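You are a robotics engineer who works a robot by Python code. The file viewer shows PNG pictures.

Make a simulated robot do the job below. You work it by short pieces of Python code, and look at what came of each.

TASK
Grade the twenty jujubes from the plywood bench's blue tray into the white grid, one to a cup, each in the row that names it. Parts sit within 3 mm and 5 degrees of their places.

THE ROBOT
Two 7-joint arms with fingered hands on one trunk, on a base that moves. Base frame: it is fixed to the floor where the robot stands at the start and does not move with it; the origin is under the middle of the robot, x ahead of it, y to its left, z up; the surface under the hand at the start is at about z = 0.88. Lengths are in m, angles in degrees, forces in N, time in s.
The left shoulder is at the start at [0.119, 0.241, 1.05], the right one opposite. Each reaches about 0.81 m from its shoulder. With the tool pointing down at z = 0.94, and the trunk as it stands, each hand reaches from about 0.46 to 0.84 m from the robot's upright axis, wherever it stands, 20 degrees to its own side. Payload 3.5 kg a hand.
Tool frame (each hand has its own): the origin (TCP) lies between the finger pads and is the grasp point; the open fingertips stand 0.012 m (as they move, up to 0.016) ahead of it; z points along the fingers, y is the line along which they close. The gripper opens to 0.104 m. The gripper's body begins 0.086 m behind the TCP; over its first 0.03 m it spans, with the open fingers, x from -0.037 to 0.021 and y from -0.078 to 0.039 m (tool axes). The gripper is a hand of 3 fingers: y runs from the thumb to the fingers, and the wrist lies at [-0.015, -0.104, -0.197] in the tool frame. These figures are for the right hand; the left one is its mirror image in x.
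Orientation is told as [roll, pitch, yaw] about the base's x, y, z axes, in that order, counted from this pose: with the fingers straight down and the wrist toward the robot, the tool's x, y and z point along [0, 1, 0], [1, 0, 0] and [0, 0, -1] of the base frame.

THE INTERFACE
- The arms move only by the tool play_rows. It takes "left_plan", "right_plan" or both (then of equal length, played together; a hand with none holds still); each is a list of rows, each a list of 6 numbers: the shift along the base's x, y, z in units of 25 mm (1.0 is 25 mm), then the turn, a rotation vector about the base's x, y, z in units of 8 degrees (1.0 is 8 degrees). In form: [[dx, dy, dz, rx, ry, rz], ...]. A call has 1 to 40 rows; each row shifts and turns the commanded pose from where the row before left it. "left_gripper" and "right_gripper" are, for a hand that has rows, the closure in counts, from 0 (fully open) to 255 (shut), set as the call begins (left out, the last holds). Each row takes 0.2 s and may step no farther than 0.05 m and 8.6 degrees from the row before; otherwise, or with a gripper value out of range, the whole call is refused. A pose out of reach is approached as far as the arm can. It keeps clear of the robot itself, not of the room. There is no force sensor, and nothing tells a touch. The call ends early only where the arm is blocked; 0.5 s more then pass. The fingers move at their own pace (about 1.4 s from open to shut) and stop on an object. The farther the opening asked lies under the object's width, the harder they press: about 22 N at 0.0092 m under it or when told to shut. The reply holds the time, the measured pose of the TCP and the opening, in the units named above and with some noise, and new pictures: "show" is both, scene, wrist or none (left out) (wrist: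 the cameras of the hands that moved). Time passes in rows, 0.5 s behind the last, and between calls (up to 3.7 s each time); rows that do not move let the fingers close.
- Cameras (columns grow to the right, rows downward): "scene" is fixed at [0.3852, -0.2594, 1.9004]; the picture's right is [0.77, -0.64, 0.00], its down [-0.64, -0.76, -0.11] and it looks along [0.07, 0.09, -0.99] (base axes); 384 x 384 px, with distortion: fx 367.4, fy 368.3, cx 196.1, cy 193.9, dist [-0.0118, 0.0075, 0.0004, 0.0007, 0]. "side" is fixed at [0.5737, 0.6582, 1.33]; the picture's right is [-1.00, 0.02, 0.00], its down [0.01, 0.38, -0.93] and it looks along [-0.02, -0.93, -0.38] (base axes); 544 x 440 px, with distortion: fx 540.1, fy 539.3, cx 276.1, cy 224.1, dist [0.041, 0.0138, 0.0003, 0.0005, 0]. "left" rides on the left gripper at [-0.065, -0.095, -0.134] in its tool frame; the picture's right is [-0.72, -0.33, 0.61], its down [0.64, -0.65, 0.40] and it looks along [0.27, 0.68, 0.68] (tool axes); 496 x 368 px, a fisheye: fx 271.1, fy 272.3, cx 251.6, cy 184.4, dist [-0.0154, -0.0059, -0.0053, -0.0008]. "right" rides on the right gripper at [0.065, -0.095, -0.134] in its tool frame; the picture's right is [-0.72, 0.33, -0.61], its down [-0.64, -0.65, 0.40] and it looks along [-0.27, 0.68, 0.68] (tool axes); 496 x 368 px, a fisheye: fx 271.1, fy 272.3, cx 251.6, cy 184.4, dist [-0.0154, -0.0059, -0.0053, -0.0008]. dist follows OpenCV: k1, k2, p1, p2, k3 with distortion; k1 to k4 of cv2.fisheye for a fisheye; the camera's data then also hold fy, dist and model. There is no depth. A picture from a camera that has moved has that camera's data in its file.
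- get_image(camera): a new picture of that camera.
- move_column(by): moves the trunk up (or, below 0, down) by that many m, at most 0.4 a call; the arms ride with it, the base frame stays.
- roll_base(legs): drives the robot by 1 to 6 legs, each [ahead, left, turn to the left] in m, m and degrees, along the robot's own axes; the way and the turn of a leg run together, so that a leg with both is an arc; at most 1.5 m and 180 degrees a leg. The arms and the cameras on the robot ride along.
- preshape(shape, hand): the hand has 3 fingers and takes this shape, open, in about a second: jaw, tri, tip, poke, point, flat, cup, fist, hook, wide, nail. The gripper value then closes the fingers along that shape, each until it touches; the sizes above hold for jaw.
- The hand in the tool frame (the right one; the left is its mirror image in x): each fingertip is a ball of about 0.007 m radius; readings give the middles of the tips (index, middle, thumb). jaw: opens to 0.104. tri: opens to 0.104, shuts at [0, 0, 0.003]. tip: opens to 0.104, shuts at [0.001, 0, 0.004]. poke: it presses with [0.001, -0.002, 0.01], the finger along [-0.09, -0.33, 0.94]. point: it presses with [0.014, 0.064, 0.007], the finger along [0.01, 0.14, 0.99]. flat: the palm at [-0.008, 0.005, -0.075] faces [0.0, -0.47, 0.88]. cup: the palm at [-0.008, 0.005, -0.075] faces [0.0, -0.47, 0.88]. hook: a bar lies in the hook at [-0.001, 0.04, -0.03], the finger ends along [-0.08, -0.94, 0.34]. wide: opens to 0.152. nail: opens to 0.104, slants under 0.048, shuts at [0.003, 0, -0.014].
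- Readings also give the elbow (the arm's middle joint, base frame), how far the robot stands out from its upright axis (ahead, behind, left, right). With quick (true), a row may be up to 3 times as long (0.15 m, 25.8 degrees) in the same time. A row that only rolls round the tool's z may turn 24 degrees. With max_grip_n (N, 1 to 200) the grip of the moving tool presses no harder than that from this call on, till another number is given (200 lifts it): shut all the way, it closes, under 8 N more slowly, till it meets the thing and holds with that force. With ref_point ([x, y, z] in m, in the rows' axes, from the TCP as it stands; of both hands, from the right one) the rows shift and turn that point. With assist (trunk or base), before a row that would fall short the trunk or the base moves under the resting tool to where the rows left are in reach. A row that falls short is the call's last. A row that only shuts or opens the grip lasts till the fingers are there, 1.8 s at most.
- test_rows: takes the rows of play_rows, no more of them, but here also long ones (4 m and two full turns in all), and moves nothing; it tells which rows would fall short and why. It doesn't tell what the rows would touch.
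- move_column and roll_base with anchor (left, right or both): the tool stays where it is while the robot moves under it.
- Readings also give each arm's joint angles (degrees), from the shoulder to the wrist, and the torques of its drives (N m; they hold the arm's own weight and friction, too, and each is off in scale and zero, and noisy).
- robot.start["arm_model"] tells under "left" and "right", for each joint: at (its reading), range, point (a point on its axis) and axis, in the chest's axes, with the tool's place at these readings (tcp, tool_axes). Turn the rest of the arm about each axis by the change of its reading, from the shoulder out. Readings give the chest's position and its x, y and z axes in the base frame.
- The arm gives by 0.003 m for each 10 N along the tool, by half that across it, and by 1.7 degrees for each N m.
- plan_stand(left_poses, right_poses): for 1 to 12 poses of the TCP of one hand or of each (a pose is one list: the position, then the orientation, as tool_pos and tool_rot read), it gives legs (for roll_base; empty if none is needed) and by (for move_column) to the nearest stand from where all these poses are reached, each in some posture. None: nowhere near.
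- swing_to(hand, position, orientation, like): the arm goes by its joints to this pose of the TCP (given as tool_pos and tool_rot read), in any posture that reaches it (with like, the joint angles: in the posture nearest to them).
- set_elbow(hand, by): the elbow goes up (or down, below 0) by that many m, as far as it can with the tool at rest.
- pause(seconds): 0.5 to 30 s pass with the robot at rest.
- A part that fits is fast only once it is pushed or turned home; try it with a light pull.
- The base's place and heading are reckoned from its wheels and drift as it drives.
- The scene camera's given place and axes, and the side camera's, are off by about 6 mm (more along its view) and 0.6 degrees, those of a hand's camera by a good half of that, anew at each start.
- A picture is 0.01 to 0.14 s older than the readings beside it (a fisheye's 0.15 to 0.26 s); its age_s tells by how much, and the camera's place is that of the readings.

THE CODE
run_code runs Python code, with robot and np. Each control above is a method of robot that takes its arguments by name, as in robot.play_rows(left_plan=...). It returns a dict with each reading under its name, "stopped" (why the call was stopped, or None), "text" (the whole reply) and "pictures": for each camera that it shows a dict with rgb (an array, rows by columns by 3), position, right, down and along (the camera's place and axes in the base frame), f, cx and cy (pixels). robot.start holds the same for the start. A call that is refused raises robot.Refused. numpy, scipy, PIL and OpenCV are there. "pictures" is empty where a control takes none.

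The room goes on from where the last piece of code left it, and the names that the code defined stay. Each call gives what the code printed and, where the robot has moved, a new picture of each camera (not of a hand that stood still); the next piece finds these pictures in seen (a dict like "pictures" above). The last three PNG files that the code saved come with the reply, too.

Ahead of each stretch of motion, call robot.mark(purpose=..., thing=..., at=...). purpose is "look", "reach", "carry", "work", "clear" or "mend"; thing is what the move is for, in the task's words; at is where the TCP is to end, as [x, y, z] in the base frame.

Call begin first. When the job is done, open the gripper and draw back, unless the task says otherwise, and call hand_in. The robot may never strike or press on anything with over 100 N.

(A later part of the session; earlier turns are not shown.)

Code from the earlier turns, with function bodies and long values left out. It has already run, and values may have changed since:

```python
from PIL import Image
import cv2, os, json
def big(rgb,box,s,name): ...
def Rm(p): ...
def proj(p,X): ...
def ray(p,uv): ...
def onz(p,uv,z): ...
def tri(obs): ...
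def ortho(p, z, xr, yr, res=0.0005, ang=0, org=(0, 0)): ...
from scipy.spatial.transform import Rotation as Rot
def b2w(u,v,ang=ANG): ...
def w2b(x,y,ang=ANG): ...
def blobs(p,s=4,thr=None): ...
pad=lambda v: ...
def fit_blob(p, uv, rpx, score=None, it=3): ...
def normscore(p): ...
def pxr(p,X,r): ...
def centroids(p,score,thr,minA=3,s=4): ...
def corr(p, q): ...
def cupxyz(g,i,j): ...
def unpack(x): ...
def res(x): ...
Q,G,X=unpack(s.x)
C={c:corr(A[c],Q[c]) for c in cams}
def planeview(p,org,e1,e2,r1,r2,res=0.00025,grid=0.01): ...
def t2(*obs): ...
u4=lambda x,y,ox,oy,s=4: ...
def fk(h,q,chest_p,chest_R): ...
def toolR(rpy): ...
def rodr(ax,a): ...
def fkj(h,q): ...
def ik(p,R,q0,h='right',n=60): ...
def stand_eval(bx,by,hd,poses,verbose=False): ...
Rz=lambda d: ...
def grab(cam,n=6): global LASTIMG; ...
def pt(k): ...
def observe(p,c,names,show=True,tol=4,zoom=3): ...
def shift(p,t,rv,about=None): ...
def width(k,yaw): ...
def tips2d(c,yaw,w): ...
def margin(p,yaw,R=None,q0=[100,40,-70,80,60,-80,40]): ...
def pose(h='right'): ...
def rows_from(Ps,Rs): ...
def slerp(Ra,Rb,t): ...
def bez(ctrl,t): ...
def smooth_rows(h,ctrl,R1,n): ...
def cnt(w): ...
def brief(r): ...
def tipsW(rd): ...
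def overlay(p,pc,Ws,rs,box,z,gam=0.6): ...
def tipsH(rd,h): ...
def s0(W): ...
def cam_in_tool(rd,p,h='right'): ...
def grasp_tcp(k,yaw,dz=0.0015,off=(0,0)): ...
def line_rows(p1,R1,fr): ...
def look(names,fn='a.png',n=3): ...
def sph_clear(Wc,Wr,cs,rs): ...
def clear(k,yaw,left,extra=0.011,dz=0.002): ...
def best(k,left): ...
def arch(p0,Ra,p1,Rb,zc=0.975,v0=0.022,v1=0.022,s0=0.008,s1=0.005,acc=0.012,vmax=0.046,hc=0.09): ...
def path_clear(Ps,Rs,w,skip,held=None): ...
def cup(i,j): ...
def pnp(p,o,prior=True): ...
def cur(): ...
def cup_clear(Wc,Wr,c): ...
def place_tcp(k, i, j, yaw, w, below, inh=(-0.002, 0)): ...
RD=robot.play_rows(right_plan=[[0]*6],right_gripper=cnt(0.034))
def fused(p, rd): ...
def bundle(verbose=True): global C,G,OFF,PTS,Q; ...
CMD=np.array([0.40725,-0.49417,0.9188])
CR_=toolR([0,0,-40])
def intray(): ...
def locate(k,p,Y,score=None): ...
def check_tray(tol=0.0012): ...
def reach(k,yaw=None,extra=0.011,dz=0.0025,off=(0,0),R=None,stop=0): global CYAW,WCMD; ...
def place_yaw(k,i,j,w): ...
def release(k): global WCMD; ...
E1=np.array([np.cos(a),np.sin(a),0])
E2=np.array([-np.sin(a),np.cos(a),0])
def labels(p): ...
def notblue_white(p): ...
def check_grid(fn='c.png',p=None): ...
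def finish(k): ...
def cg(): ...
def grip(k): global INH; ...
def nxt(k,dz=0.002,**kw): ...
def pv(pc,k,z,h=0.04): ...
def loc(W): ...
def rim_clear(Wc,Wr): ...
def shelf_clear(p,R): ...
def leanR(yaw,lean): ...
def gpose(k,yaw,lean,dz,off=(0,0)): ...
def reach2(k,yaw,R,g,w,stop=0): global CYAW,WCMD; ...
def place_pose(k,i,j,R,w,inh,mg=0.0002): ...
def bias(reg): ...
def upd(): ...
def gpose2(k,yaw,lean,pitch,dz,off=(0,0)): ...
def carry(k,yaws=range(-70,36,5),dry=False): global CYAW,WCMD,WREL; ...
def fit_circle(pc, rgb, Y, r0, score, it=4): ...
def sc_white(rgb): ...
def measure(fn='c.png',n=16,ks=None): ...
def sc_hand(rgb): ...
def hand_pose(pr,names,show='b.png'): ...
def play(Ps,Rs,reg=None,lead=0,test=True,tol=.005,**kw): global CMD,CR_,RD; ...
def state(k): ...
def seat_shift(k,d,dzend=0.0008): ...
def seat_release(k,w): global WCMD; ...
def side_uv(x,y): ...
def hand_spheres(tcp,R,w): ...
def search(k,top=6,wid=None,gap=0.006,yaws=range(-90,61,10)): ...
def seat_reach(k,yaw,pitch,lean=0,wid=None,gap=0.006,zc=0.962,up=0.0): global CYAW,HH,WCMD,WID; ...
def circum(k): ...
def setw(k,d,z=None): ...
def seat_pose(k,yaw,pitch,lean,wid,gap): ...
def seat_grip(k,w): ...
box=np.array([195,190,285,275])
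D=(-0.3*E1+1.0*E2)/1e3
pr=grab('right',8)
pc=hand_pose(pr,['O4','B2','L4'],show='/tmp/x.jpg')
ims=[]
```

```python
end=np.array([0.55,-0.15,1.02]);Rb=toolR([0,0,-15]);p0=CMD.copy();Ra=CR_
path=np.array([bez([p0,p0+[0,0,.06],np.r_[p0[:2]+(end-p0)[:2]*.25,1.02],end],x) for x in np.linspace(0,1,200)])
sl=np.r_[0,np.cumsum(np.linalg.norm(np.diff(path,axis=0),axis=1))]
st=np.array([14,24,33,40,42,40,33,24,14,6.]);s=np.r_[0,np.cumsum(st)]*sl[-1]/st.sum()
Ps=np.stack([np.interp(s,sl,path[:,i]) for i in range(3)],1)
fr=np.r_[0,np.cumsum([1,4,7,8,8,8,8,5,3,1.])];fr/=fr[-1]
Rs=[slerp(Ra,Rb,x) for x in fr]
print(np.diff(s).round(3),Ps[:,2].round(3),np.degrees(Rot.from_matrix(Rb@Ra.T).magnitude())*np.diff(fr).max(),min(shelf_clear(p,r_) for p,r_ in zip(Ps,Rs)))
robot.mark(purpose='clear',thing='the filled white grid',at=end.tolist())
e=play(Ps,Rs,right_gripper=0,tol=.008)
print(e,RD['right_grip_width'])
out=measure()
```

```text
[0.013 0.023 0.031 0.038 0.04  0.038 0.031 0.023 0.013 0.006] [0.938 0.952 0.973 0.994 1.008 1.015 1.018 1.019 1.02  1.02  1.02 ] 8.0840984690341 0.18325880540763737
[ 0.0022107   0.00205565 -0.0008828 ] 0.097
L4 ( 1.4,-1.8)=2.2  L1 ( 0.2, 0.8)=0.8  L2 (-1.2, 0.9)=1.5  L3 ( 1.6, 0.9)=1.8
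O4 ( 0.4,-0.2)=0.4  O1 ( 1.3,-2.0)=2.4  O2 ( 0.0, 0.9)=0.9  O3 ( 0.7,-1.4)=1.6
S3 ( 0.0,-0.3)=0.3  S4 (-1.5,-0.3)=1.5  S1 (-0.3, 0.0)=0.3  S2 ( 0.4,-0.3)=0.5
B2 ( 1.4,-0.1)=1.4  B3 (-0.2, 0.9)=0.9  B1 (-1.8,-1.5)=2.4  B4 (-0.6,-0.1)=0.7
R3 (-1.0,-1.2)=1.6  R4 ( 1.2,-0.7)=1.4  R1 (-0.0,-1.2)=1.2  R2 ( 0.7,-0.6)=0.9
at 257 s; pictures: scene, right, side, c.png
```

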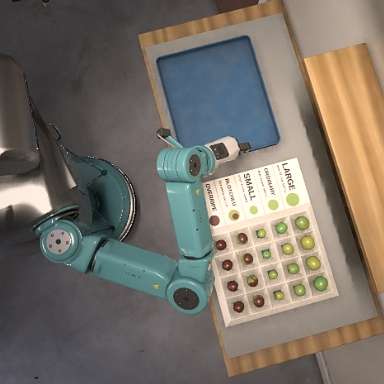

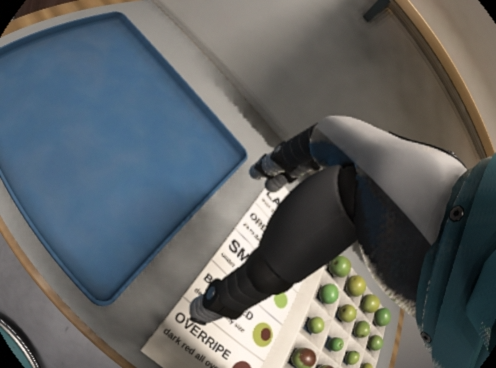

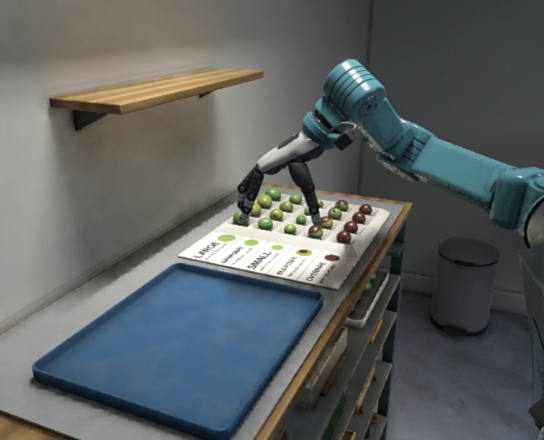

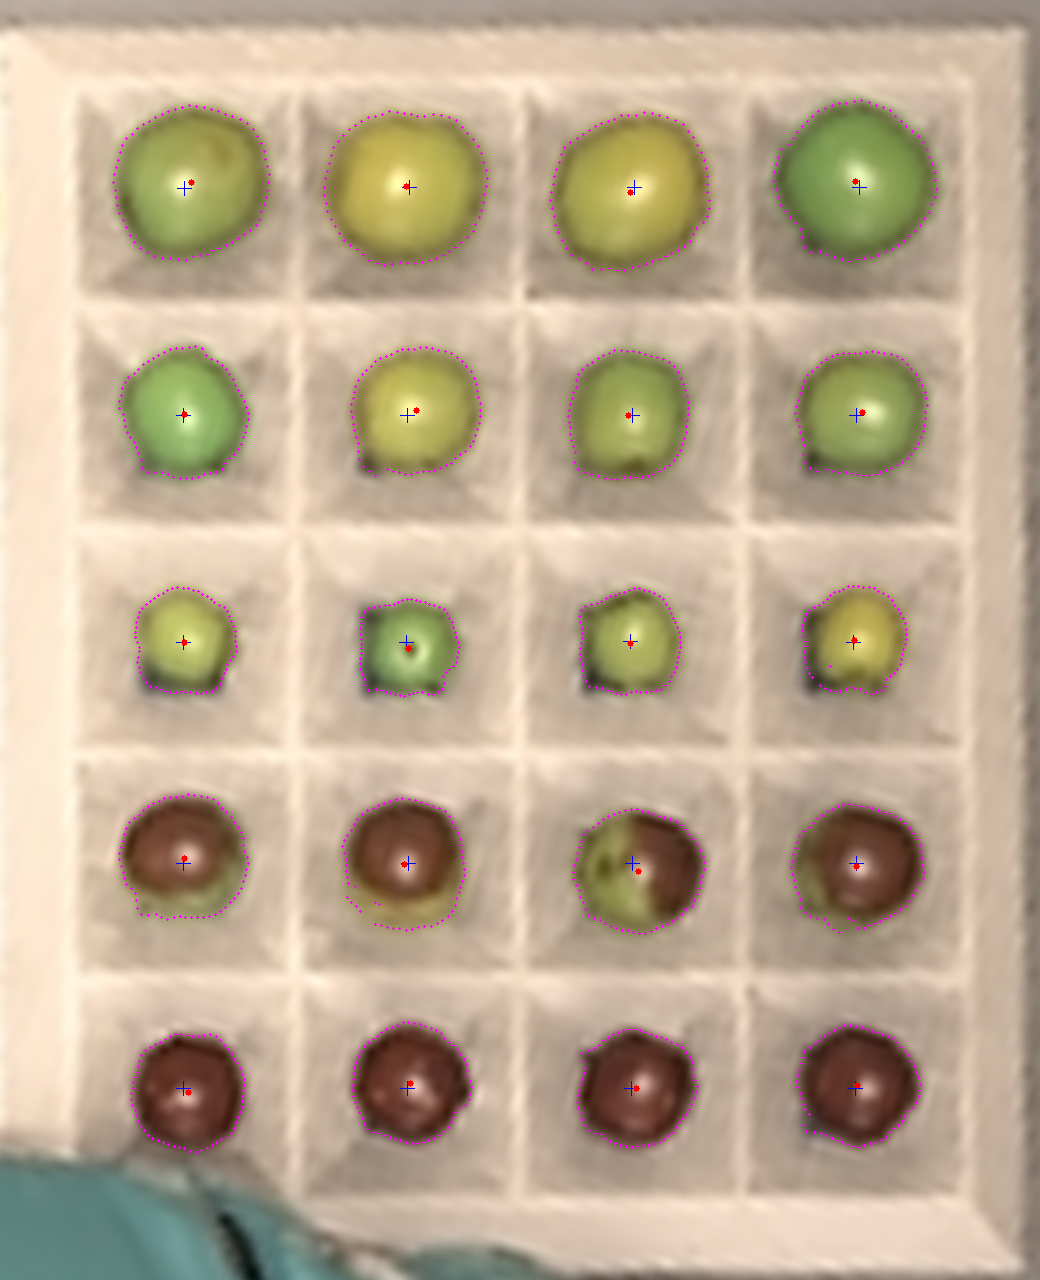

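```python
r_=check_grid()
p=grab('scene',8);s_=grab('side',8)
a=cv2.resize(np.hstack([robot.start['pictures']['scene']['rgb'],p['rgb']]),None,fx=2,fy=2,interpolation=cv2.INTER_CUBIC)
Image.fromarray(a).save('a.png')
Image.fromarray(np.hstack([robot.start['pictures']['side']['rgb'],s_['rgb']])).save('b.png')
print(RD['right_tool_pos'],RD['left_tool_pos'],RD['right_grip_width'],RD['left_grip_width'])
```

```text
[0.5528, -0.1481, 1.0191] [0.5293, 0.4704, 0.9814] 0.097 0.1035
at 264 s; pictures: c.png, a.png, b.png
```

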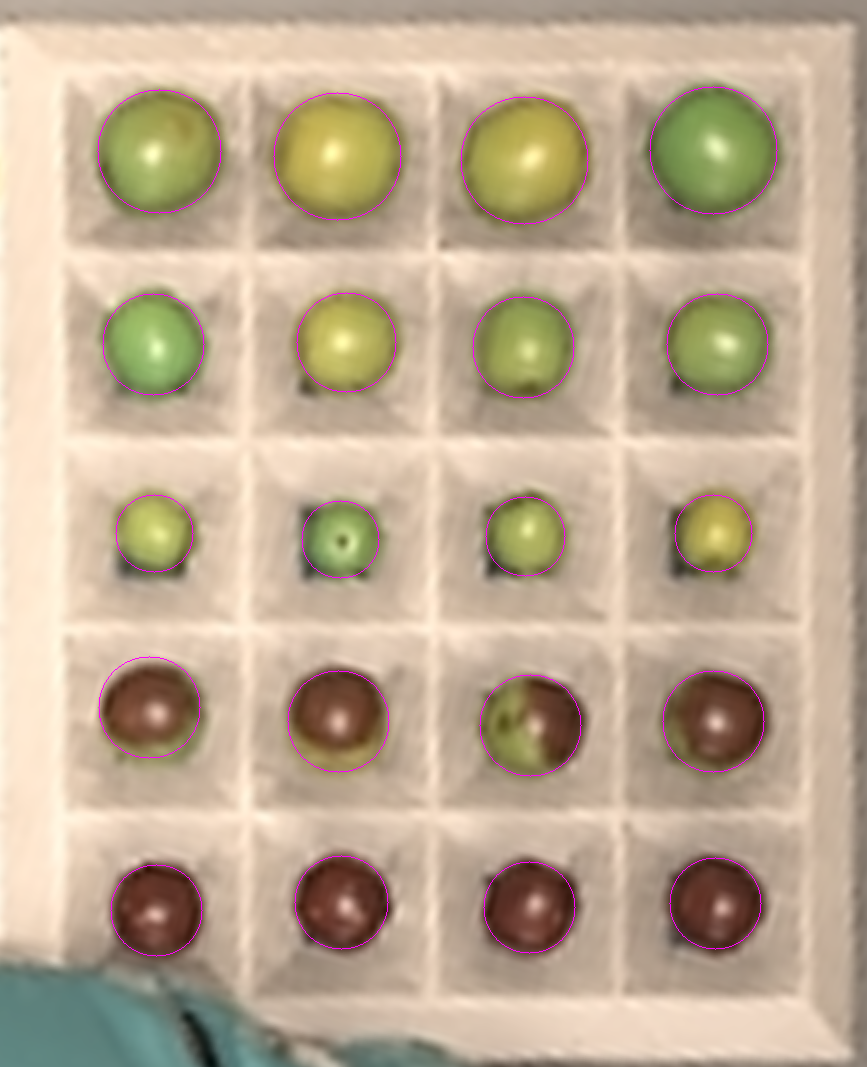

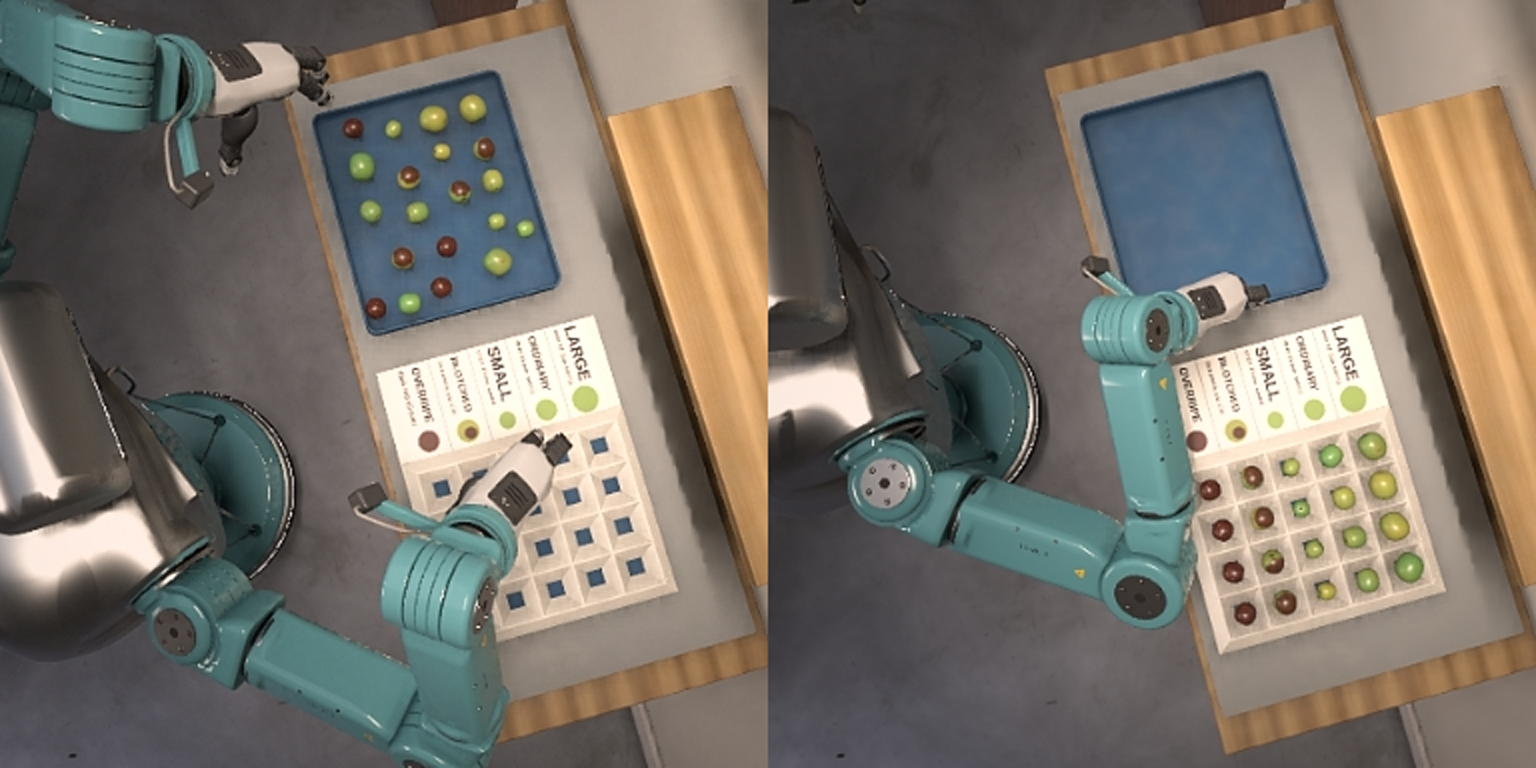

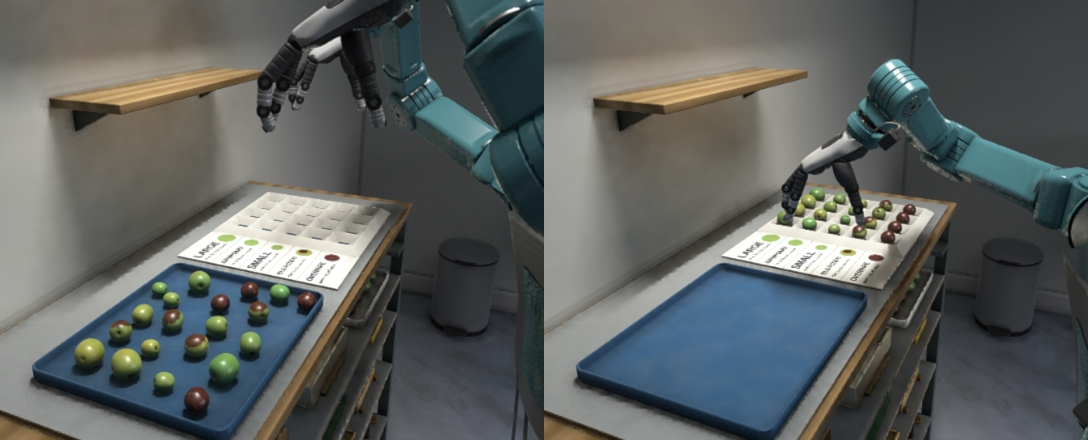

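```python
print({k:(float(v[0]),float(v[1]),round(float(np.hypot(*v)),1)) for k,v in r_.items()})
out=measure(fn='/tmp/y.jpg')
print(LASTIMG['right_grip_width'])
```

```text
{'B4': (-0.4, -0.2, 0.4), 'R2': (1.1, -0.9, 1.4), 'L3': (1.7, 0.6, 1.8), 'O3': (0.7, -1.3, 1.5), 'O2': (-0.2, 0.8, 0.8), 'B1': (-1.6, -1.3, 2.1), 'S2': (0.6, -0.7, 0.9), 'B3': (-0.3, 0.5, 0.6), 'L2': (-1.1, 1.0, 1.5), 'L1': (0.1, 0.9, 0.9), 'S1': (-0.3, -0.2, 0.4), 'R1': (0.0, -1.1, 1.1), 'O1': (1.2, -2.0, 2.3), 'B2': (3.9, 1.2, 4.1), 'S4': (-1.3, -0.6, 1.4), 'S3': (0.5, -0.7, 0.9), 'L4': (1.5, -1.9, 2.4), 'R4': (1.3, -0.7, 1.5), 'R3': (-1.0, -1.2, 1.6), 'O4': (0.6, -0.2, 0.6)}
L4 ( 1.4,-1.8)=2.2  L1 ( 0.1, 0.8)=0.9  L2 (-1.2, 0.9)=1.5  L3 ( 1.6, 0.9)=1.8
O4 ( 0.4,-0.2)=0.4  O1 ( 1.2,-2.0)=2.4  O2 ( 0.0, 0.9)=0.9  O3 ( 0.7,-1.4)=1.6
S3 ( 0.1,-0.3)=0.3  S4 (-1.5,-0.4)=1.6  S1 (-0.3, 0.0)=0.3  S2 ( 0.4,-0.3)=0.5
B2 ( 1.4,-0.1)=1.4  B3 (-0.2, 0.9)=0.9  B1 (-1.8,-1.5)=2.3  B4 (-0.6,-0.2)=0.6
R3 (-1.0,-1.2)=1.6  R4 ( 1.2,-0.7)=1.4  R1 (-0.0,-1.2)=1.2  R2 ( 0.7,-0.6)=0.9
Traceback (most recent call last):
  File "code93", line 3, in <module>
    print(LASTIMG['right_grip_width'])
          ~~~~~~~^^^^^^^^^^^^^^^^^^^^
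KeyError: 'right_grip_width'
at 267 s; pictures: none, as the robot has not moved
```

```python
p=grab('scene',16);pcs=C['scene']|{'rgb':p['rgb']}
c=cup(3,0)+[0,0,.0143]
ims=[]
for d in [(0,0),(1.4,-0.1),(3.9,1.2)]:
    v=planeview(pcs,c,-E2,-E1,(-.03,.03),(-.03,.03),res=0.000125,grid=0).copy()
    cv2.circle(v,(int((.03-d[1]/1e3)/.000125),int((.03-d[0]/1e3)/.000125)),int(.0155/.000125),(0,0,255),1)
    ims.append(v)
Image.fromarray(np.hstack(ims)).save('a.png')
```

```text
at 271 s; pictures: a.png
```

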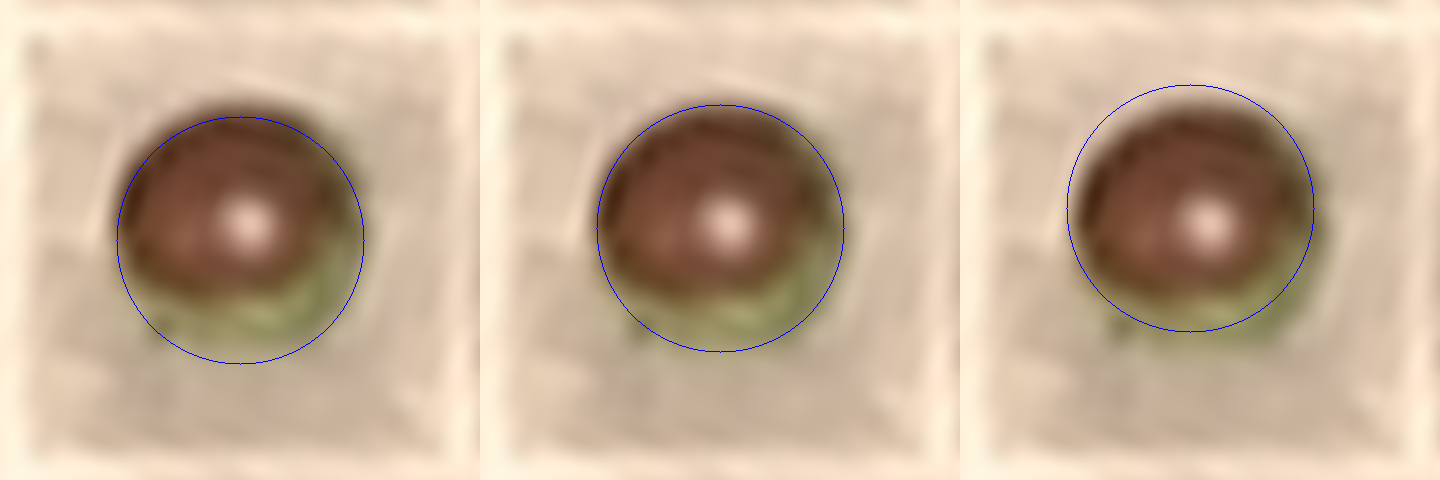

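Request:
hand_in()

```text
Handed in.
```

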